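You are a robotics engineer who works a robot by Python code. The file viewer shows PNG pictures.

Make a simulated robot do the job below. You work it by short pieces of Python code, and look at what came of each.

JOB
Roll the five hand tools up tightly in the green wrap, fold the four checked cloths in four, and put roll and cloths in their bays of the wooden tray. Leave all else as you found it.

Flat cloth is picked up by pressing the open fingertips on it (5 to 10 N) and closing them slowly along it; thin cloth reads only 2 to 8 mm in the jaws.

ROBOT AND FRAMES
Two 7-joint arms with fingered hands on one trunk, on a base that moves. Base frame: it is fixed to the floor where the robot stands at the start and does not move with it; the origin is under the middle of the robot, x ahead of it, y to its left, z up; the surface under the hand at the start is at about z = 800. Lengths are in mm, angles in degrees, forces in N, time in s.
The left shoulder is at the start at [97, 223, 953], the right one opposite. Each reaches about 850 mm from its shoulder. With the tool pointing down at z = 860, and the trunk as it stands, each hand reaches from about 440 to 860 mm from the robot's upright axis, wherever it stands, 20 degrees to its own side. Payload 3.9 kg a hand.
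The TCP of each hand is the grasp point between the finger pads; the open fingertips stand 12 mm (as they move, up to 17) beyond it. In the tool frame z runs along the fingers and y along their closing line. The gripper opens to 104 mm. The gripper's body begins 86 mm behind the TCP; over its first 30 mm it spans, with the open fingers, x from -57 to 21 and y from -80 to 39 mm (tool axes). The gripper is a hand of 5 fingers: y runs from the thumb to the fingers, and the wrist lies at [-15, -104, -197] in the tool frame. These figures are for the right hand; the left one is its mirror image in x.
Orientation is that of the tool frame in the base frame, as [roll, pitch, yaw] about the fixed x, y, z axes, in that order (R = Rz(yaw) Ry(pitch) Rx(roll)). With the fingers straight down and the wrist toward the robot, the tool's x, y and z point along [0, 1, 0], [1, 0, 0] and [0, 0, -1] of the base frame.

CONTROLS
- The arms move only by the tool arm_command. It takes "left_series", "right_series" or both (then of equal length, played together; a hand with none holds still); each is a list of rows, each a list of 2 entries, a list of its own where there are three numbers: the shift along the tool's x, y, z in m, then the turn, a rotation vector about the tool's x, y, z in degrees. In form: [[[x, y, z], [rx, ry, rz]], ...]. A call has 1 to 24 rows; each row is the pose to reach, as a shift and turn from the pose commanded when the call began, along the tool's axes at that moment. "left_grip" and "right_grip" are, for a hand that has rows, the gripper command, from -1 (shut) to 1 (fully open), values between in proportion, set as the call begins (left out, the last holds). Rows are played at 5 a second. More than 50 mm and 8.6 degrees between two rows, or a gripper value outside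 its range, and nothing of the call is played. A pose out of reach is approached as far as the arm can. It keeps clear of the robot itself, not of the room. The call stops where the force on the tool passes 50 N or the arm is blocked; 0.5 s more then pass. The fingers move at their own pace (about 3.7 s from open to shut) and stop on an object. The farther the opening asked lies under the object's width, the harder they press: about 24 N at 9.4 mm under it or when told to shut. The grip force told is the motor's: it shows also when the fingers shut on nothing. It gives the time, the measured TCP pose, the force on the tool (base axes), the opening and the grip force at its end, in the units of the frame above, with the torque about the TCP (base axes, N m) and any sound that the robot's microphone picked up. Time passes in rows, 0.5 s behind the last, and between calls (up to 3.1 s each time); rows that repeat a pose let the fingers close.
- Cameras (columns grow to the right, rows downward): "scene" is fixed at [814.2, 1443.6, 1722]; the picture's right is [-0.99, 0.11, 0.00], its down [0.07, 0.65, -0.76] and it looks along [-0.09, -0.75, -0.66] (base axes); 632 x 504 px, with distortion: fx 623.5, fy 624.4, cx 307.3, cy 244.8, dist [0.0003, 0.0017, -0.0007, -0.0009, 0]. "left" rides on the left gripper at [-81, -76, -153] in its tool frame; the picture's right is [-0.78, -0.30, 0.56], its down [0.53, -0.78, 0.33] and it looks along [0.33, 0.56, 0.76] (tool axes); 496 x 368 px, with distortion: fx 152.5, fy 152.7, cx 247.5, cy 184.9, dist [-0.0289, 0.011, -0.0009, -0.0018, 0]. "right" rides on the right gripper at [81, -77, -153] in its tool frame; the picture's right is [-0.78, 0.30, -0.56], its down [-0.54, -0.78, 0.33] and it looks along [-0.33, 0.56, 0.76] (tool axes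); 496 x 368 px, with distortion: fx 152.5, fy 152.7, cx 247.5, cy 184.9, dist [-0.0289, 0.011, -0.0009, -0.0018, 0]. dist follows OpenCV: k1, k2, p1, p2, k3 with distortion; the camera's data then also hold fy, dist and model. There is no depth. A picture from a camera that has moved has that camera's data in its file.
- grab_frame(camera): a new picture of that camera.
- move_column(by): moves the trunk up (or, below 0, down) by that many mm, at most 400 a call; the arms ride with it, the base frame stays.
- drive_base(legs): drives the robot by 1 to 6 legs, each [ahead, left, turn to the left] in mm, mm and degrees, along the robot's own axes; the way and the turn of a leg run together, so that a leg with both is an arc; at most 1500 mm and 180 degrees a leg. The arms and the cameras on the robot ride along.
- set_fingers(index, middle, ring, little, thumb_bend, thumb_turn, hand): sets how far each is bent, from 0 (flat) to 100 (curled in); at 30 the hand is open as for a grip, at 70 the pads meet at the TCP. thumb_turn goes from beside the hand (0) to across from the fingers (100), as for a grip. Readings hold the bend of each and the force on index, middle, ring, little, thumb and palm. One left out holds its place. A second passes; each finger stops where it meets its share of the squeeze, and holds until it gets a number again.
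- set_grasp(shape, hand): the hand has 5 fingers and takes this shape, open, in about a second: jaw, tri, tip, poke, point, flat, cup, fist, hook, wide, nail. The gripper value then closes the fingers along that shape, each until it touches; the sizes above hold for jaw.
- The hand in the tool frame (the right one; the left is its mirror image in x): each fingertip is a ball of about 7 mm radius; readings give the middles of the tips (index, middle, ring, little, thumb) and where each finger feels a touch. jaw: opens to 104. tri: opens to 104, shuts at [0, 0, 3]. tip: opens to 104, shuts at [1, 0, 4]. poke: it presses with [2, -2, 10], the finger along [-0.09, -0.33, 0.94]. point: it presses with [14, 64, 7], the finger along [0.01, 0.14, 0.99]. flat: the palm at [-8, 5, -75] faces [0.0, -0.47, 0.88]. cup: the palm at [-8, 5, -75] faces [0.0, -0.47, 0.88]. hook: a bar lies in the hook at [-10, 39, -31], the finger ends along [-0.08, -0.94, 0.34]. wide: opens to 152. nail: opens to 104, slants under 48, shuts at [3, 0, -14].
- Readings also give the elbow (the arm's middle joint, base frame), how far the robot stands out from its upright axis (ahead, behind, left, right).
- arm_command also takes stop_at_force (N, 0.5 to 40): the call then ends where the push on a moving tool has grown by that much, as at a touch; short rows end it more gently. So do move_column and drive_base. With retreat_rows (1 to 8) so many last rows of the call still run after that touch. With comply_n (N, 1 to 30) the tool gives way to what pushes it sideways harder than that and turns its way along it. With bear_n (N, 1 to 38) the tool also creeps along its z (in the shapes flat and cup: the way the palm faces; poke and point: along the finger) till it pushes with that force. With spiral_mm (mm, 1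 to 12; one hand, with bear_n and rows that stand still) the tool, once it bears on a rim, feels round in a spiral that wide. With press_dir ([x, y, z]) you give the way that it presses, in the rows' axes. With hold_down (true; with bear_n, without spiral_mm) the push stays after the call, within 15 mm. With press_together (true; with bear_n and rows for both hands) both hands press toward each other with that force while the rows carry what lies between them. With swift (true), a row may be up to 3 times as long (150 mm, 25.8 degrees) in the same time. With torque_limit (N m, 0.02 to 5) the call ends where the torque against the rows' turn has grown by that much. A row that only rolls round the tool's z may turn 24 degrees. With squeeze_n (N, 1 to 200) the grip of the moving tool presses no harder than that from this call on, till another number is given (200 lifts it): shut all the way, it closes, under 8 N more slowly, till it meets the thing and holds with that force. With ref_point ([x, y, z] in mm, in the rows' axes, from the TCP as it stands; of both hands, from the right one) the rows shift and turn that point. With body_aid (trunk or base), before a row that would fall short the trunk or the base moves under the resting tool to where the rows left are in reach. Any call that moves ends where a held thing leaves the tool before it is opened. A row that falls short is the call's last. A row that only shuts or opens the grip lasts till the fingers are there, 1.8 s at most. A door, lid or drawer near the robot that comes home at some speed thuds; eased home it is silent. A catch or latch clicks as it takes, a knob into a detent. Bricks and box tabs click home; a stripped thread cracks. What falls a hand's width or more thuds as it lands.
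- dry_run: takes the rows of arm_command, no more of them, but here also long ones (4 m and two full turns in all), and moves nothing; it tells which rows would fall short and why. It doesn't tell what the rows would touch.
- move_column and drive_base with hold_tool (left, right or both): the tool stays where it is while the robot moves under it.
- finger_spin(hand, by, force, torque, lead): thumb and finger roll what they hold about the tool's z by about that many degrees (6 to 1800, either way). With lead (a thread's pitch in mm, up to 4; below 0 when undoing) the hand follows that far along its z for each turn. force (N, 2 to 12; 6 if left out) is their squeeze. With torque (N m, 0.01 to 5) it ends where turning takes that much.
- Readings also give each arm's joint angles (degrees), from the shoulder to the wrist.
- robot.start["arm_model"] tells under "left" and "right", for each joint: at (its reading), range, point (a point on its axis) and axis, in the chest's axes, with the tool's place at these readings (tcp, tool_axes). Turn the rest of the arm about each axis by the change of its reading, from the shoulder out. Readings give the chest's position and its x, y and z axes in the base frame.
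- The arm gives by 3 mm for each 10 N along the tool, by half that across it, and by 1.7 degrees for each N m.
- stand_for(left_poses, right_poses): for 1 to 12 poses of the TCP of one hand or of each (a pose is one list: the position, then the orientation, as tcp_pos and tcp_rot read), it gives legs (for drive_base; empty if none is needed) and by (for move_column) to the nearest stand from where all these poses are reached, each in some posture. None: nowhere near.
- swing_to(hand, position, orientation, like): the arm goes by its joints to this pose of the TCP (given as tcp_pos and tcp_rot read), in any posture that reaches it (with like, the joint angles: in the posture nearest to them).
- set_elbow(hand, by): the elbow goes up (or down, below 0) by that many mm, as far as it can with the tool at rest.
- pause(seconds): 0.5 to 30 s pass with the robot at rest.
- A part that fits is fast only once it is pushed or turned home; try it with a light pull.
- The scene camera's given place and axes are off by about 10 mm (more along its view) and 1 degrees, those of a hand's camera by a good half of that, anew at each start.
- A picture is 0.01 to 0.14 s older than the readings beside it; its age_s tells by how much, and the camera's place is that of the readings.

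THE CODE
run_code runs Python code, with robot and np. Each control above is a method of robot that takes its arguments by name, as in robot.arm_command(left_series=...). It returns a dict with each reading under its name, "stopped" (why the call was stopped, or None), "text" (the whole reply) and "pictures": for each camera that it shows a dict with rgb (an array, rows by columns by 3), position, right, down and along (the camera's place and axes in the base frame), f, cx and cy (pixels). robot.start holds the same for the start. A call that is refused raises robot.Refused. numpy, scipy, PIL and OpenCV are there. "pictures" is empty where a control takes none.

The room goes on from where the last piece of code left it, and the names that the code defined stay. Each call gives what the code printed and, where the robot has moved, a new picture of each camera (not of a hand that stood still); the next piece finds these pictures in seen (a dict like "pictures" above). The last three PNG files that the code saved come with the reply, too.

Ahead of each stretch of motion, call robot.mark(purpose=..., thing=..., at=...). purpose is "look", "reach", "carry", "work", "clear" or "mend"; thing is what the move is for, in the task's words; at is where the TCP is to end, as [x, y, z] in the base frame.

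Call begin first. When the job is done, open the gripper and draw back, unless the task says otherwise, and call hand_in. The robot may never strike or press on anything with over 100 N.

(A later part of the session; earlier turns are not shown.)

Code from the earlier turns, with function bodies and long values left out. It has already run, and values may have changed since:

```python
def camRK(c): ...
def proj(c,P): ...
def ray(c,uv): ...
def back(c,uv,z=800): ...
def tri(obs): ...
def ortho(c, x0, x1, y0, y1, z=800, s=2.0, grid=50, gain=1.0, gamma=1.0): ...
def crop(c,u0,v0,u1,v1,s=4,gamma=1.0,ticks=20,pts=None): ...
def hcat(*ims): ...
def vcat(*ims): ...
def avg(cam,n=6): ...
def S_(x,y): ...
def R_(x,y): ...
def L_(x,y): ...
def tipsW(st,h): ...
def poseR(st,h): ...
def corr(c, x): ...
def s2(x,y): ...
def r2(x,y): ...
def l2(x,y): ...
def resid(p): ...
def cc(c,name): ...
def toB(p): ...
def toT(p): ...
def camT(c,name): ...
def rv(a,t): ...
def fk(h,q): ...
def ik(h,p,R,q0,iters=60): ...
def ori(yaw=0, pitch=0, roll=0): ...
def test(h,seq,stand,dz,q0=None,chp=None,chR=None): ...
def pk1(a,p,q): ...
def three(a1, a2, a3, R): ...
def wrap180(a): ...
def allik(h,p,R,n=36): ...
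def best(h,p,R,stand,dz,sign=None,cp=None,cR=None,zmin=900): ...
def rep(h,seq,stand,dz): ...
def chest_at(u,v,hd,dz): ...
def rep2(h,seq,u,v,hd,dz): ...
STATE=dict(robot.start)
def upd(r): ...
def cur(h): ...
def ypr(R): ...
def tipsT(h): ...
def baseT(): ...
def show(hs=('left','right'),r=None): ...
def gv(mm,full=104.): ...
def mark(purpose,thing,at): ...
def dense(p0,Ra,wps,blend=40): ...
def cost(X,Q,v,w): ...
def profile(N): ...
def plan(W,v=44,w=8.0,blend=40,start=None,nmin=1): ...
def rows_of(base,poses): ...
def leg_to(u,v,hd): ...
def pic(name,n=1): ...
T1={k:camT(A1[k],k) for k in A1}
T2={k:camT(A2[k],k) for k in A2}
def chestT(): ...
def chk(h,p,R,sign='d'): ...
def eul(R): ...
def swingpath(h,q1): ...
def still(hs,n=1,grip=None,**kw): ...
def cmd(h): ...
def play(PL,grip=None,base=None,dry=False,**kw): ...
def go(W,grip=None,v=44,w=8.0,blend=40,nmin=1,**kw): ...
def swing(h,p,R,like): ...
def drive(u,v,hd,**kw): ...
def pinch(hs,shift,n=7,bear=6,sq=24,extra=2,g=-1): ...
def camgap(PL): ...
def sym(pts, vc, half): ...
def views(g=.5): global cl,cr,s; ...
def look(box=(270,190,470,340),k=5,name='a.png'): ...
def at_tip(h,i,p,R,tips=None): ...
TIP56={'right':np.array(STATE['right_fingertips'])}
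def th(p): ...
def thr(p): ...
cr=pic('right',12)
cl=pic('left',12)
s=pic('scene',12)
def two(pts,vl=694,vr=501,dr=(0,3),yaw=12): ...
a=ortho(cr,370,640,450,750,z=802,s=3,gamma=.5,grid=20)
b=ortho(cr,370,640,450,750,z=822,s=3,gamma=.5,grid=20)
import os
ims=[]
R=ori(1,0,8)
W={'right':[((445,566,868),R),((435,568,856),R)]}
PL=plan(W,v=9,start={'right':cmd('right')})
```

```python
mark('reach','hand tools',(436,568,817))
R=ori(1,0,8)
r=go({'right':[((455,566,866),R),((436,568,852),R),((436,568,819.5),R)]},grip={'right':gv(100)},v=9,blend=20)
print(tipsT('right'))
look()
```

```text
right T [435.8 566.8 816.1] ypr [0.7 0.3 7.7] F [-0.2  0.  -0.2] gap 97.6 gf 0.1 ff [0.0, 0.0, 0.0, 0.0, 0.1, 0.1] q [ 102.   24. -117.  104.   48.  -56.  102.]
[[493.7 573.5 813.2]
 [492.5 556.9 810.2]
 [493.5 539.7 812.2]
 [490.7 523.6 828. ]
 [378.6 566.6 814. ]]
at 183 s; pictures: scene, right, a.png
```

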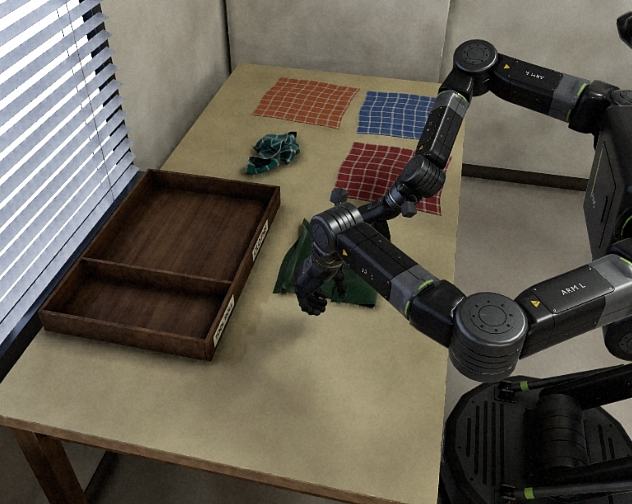

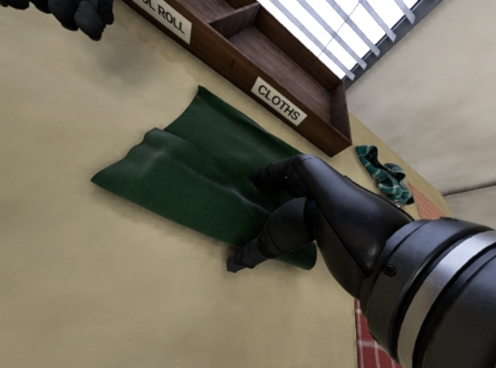

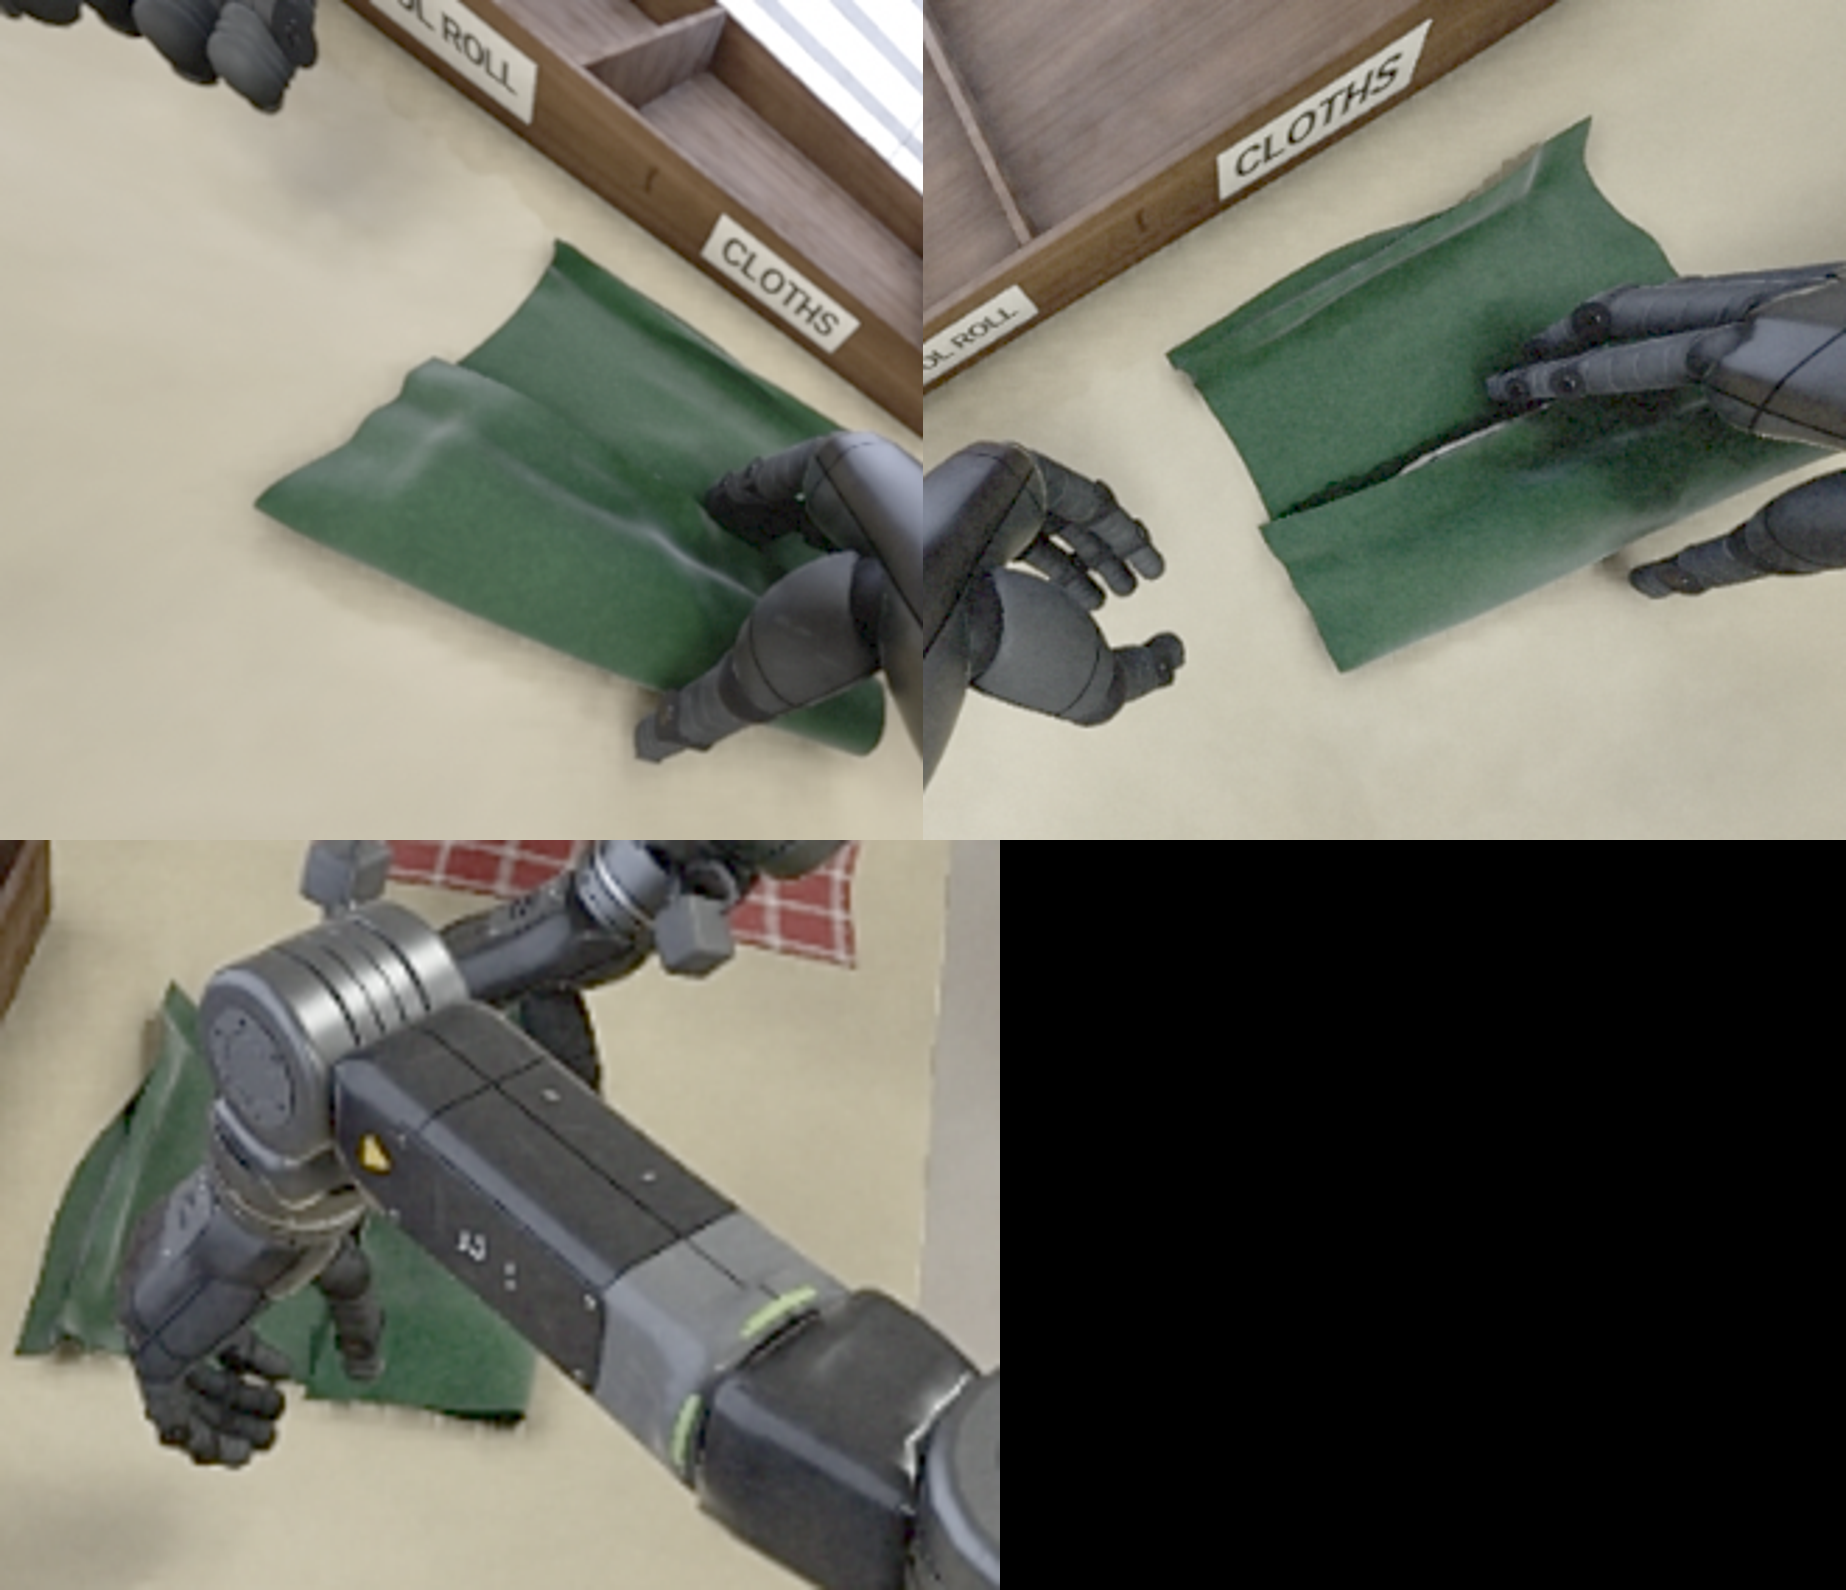

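```python
mark('work','hand tools in the green wrap',(436,568,818))
p,R=cmd('right')
r=go({'right':[(p+[0,0,1.5],R)]},grip={'right':gv(44)},nmin=10,squeeze_n=10)
print(tipsT('right'))
look()
```

```text
right T [436.2 567.1 819.4] ypr [0.7 0.4 7.7] F [ 0.3 -0.1  2. ] gap 42.3 gf 1.0 ff [0.3, 1.6, 0.0, 0.0, 0.0, 0.0] q [ 103.   24. -117.  104.   49.  -56.  101.]
[[466.2 574.3 815.8]
 [462.9 557.3 813.6]
 [464.2 539.8 814.9]
 [461.7 523.6 826. ]
 [405.4 567.6 816.8]]
at 186 s; pictures: scene, right, a.png
```

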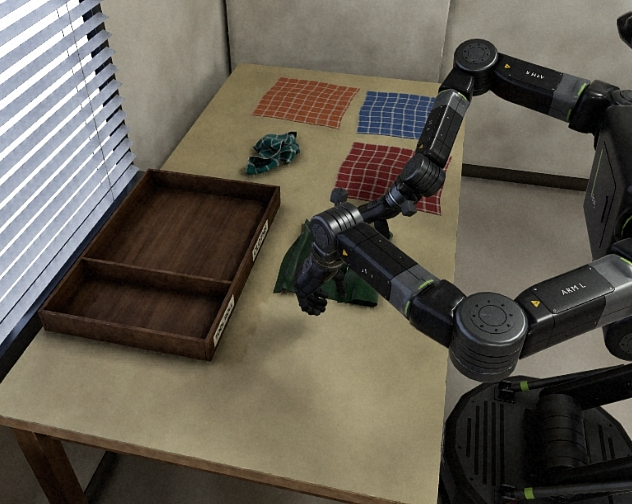

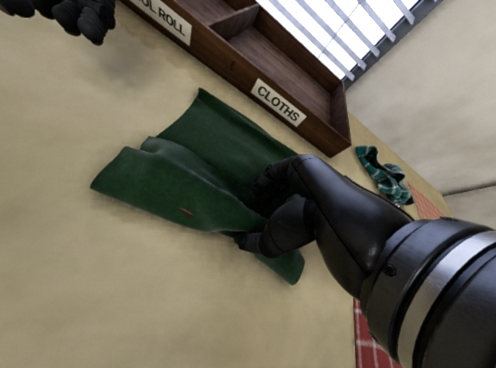

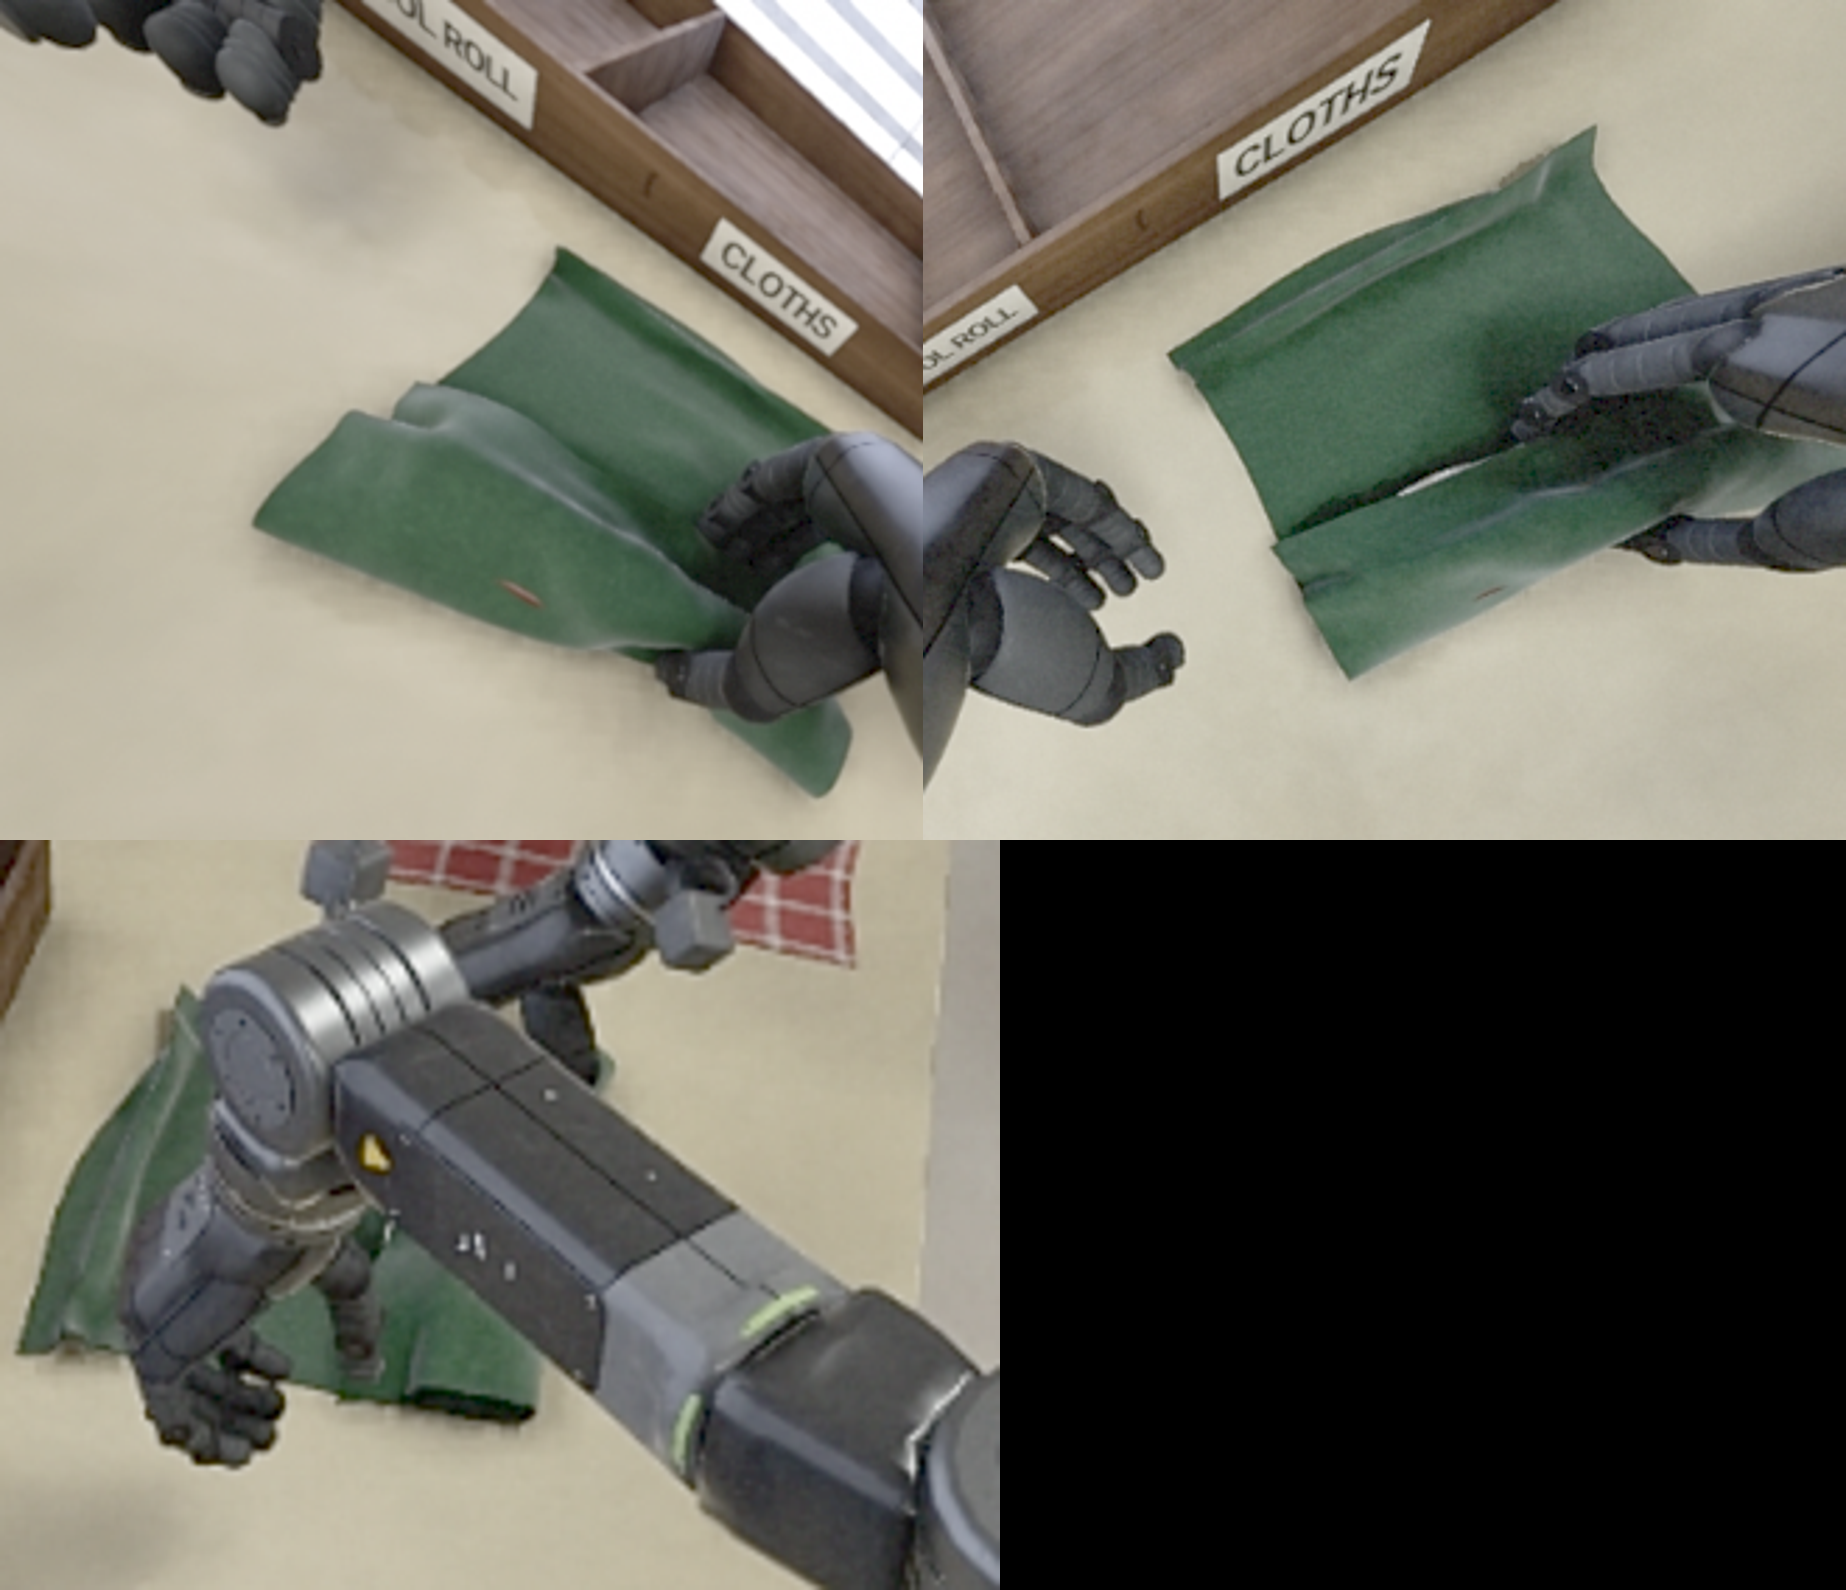

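```python
a=ortho(cl,360,520,450,750,z=802,s=3,gamma=.5,grid=20)
b=ortho(cl,360,520,450,750,z=825,s=3,gamma=.5,grid=20)
c_=ortho(cr,360,520,450,750,z=802,s=3,gamma=.5,grid=20)
d=ortho(cr,360,520,450,750,z=825,s=3,gamma=.5,grid=20)
vcat(hcat(a,b),hcat(c_,d)).save('a.png')
vcat(crop(cr,80,120,320,295,s=6,gamma=.45,ticks=20),crop(cl,280,120,496,250,s=7,gamma=.4,ticks=20)).save('b.png')
crop(s,320,200,410,320,s=10,gamma=.45,ticks=20).save('c.png')
print({k:v for k,v in STATE.items() if k.startswith('right') and 'touch' in k})
```

```text
{'right_touch': [[6.8, 23.8, 5.2], [-9.6, 20.7, 5.2], None, None, None]}
at 186 s; pictures: a.png, b.png, c.png
```

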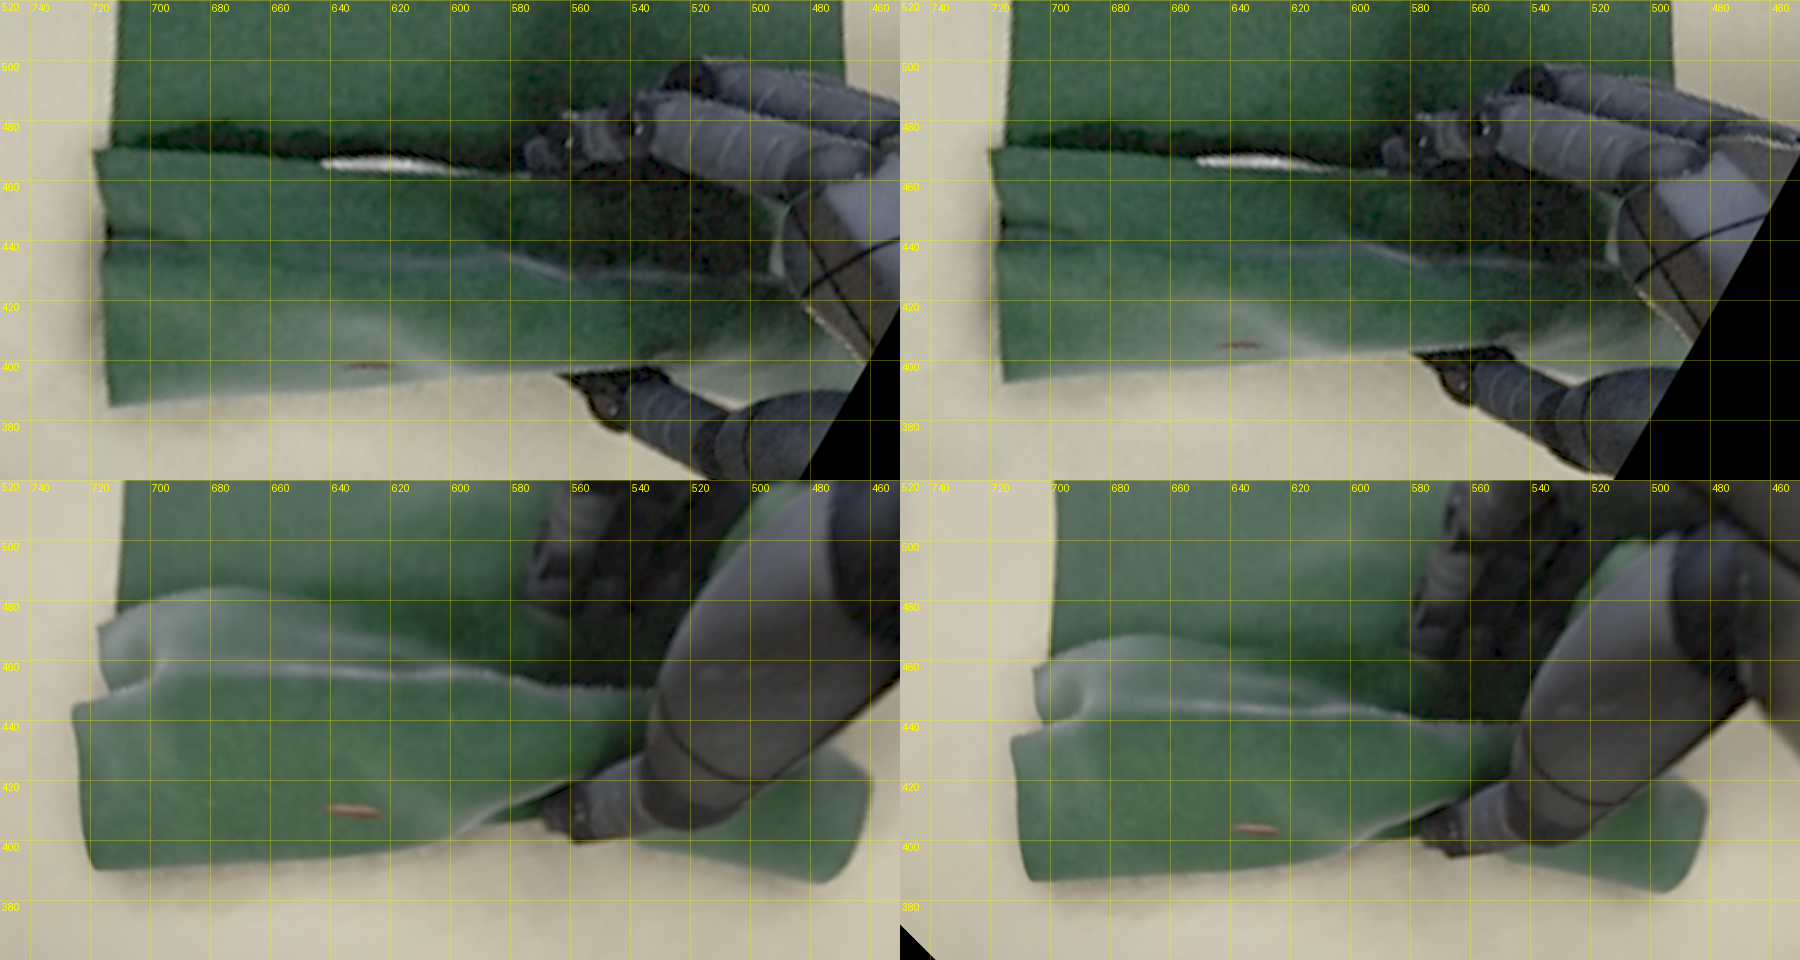

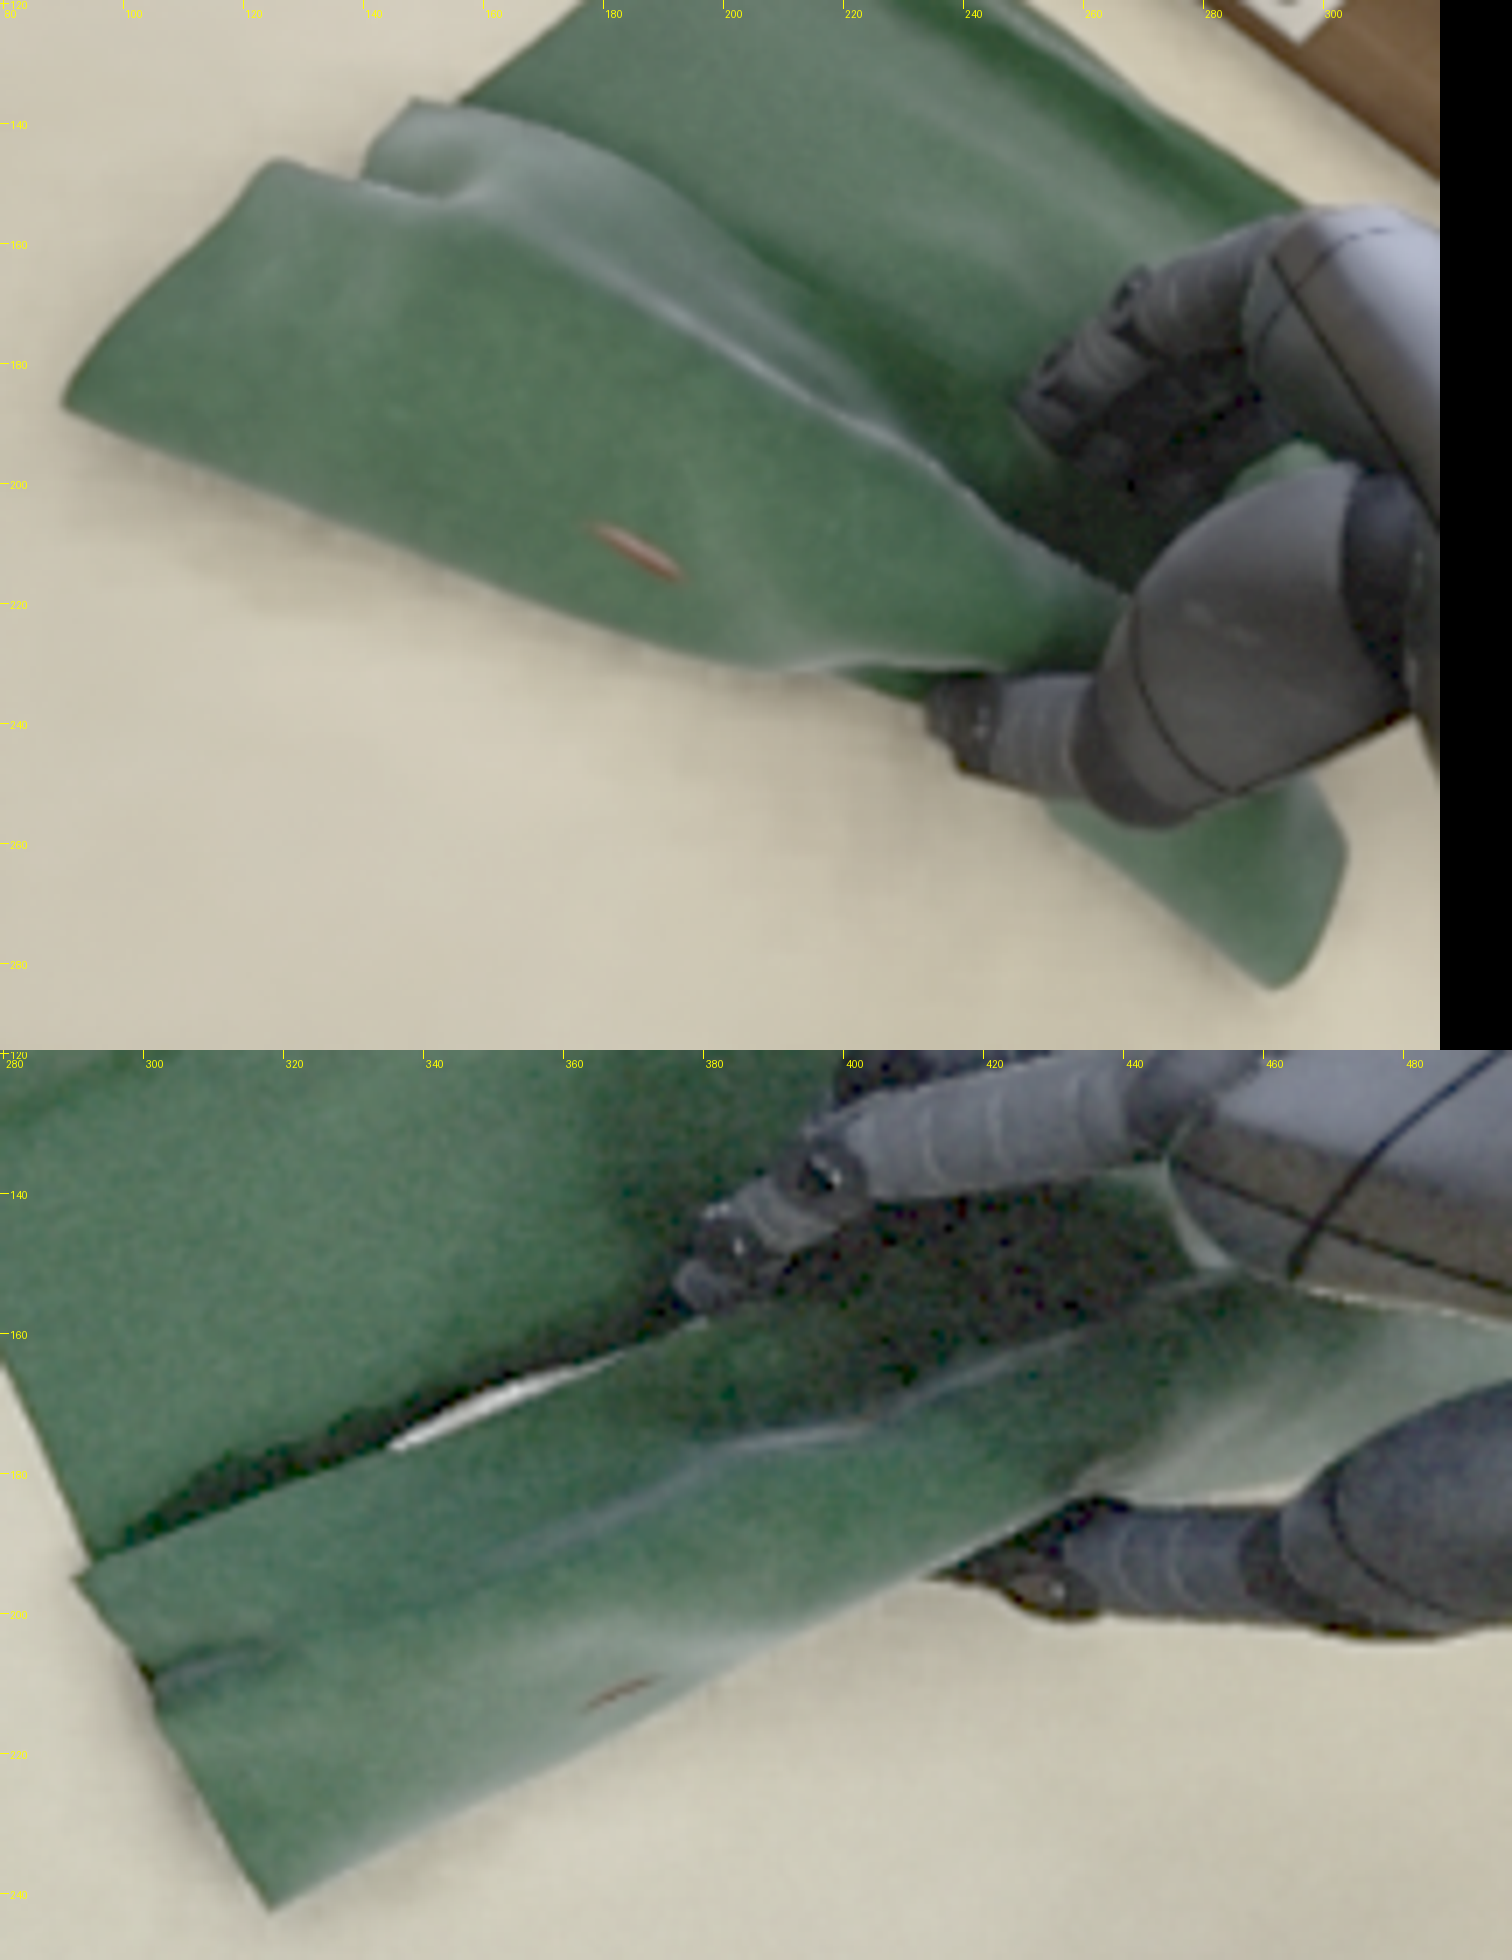

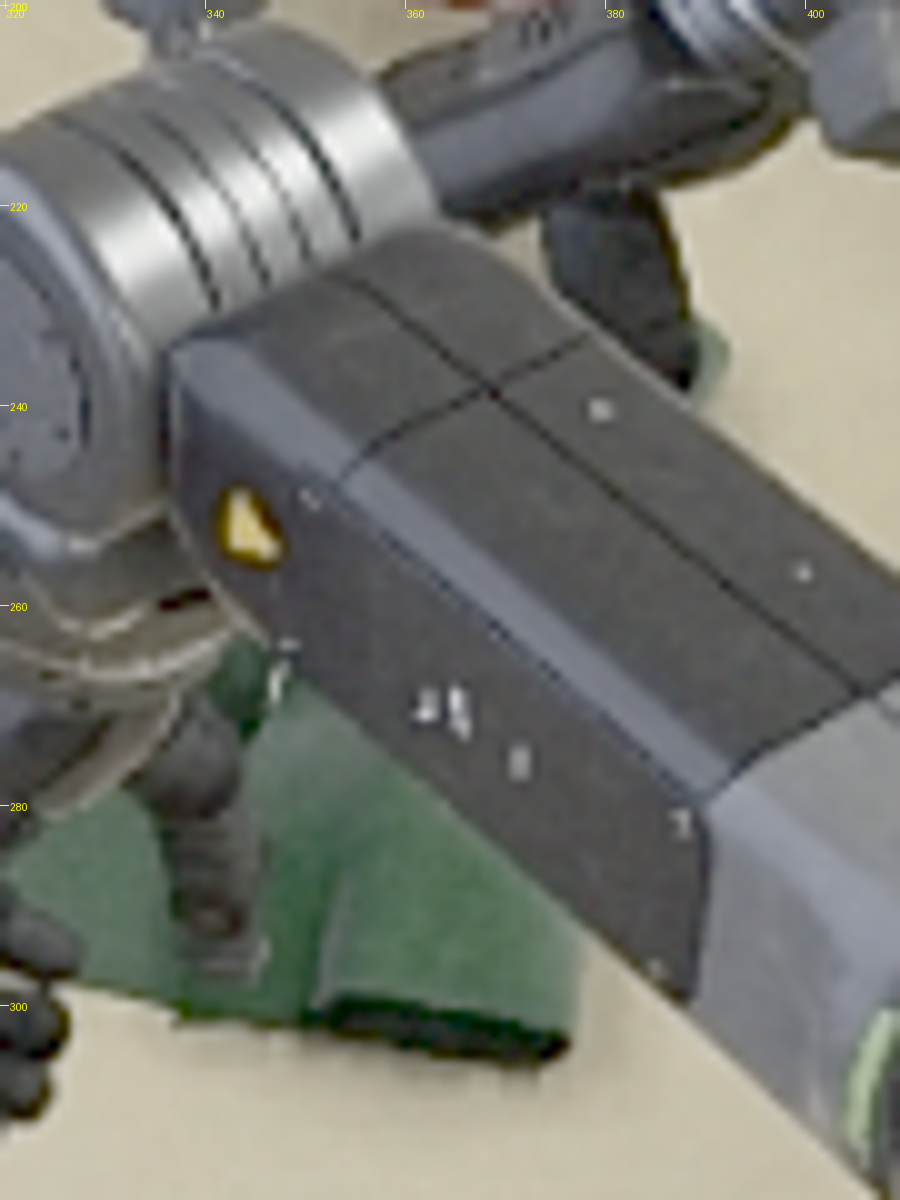

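```python
mark('work','hand tools in the green wrap',(392,607,818))
p,R=cmd('right'); print(p)
z=p[2]-0.5
r=go({'right':[((429.5,568,z+1),R)]},grip={'right':gv(92)},nmin=8,squeeze_n=200)
r=go({'right':[((430,607,z+1),R),((424,608,z-0.5),R),((392,608,z-0.5),R)]},v=10,blend=8)
print(tipsT('right'))
look()
```

```text
[436. 568. 821.]
right T [429.  567.2 818.3] ypr [0.7 0.3 7.7] F [ 0.1 -0.2 -0.1] gap 92.0 gf 0.1 ff [0.1, 0.0, 0.1, 0.0, 0.1, 0.1] q [ 103.   24. -118.  105.   48.  -57.  103.]
right T [391.8 607.1 816.7] ypr [0.7 0.3 7.7] F [ 0.7  0.1 -0.2] gap 91.7 gf 0.0 ff [0.4, 0.1, 0.1, 0.0, 0.0, 0.0] q [ 102.   18. -117.  109.   46.  -64.  110.]
[[445.2 614.6 813.4]
 [445.9 597.9 810.8]
 [445.1 579.5 812.6]
 [445.2 562.4 827.8]
 [338.5 606.7 814.9]]
at 191 s; pictures: scene, right, a.png
```

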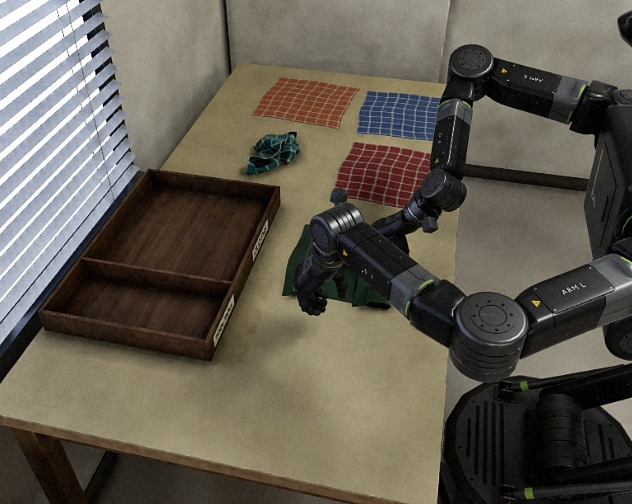

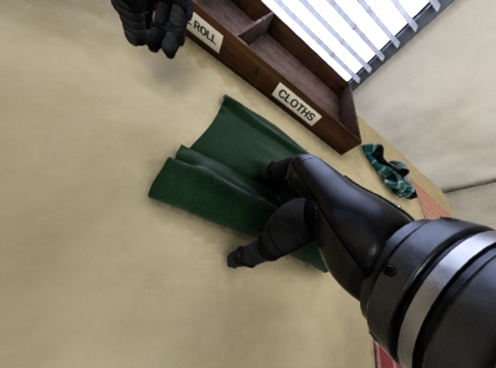

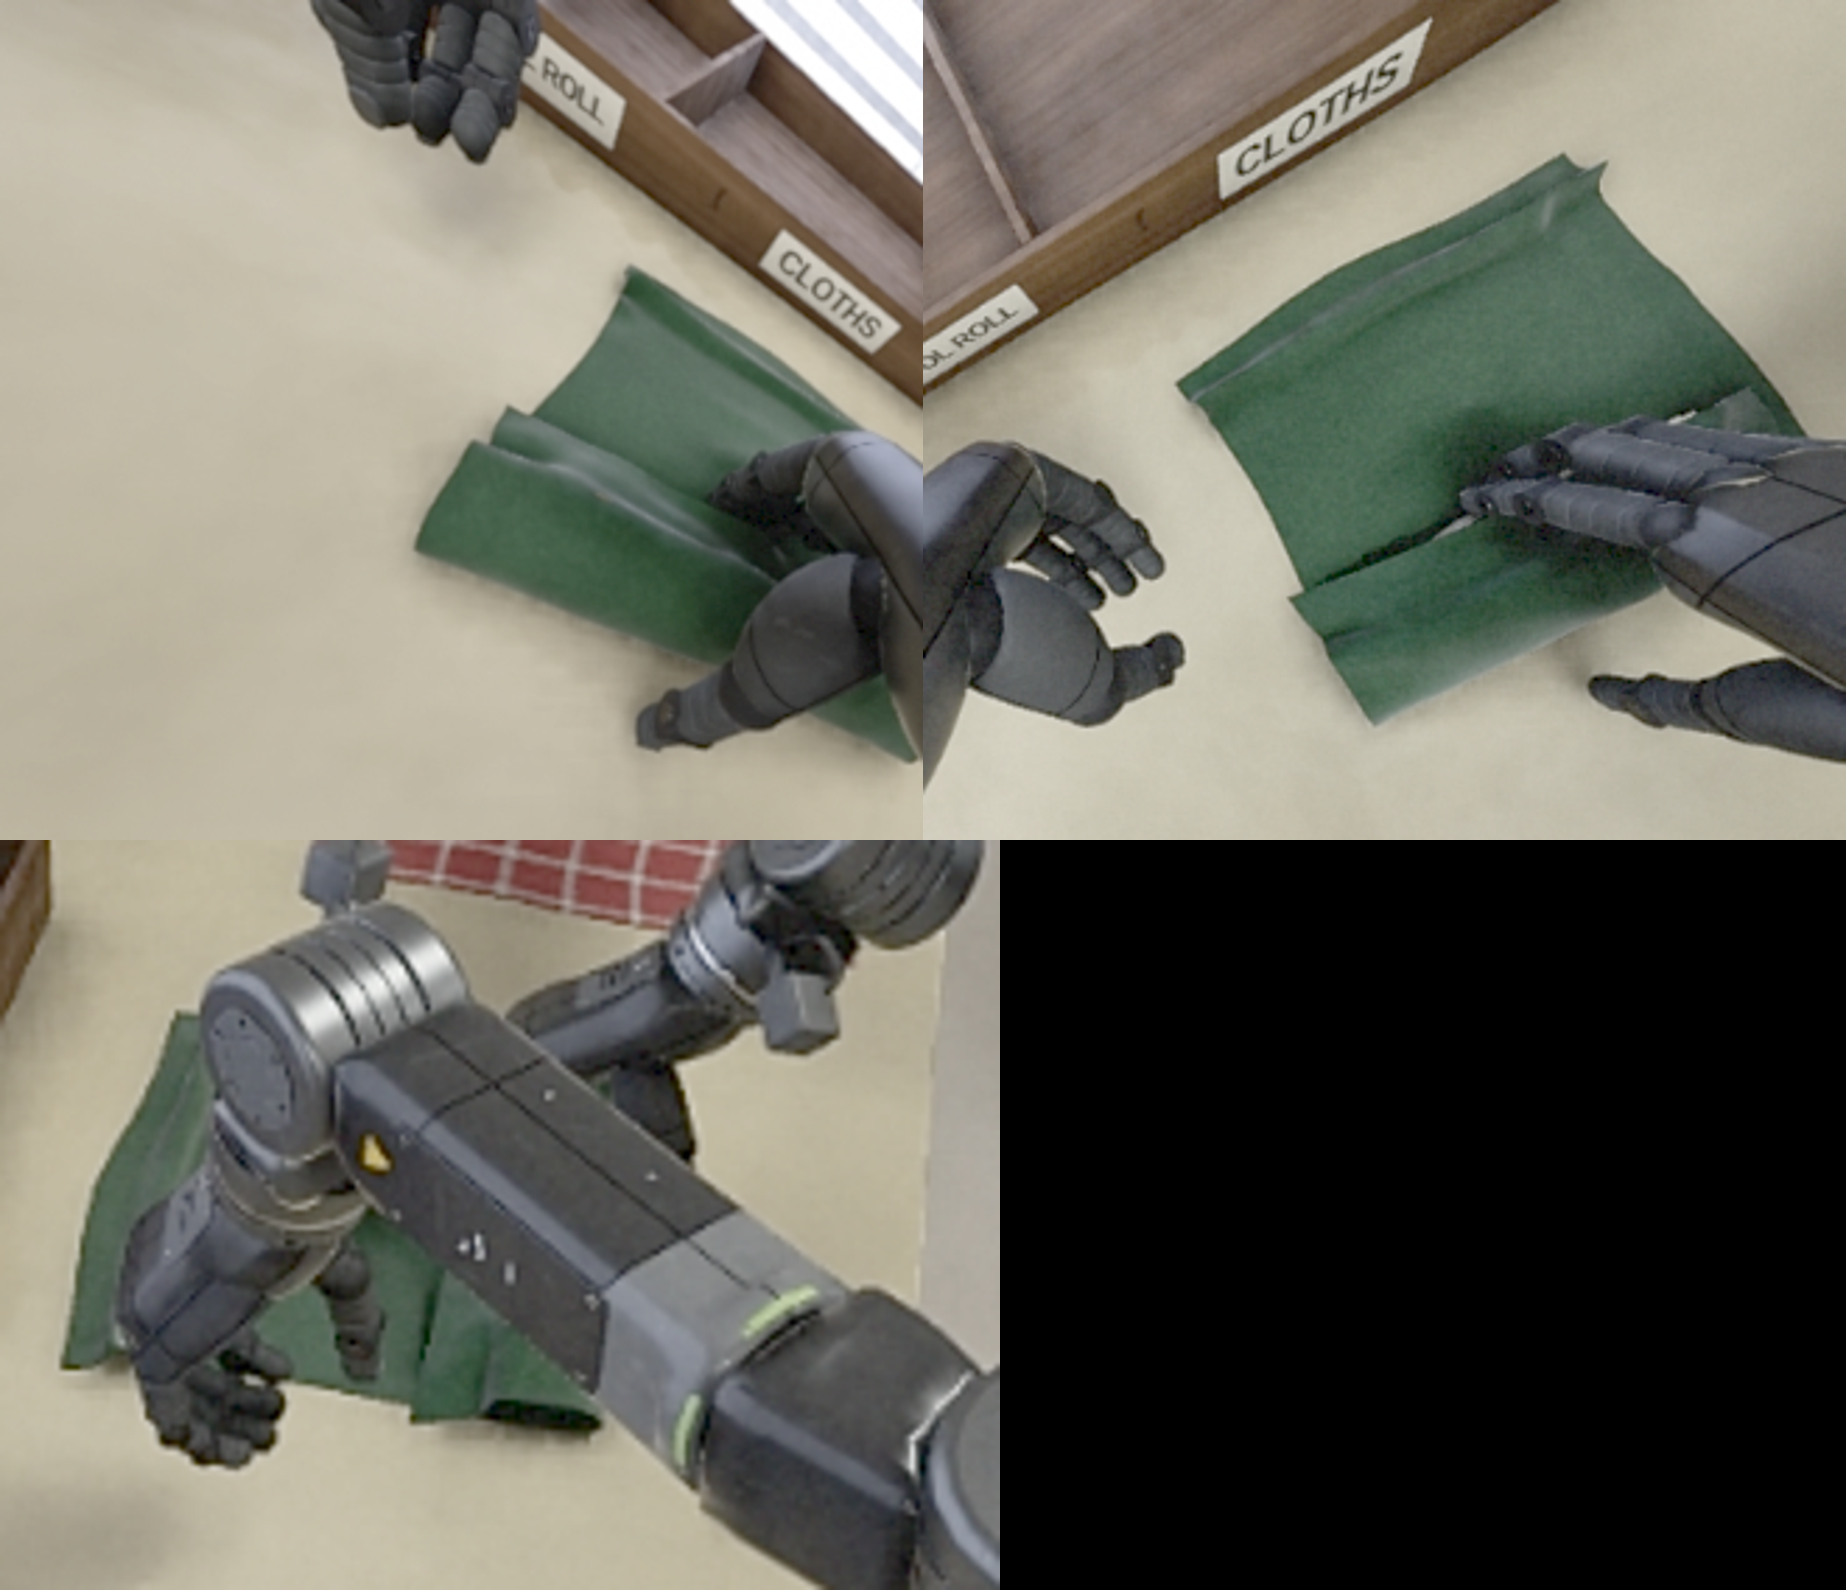

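```python
def orth4(u0,u1,v0,v1,z1=802,z2=825,s_=3,g=20,name='a.png'):
    vcat(hcat(ortho(cl,u0,u1,v0,v1,z=z1,s=s_,gamma=.5,grid=g),ortho(cl,u0,u1,v0,v1,z=z2,s=s_,gamma=.5,grid=g)),
         hcat(ortho(cr,u0,u1,v0,v1,z=z1,s=s_,gamma=.5,grid=g),ortho(cr,u0,u1,v0,v1,z=z2,s=s_,gamma=.5,grid=g))).save(name)
orth4(350,620,450,750)
```

```text
at 191 s; pictures: a.png
```

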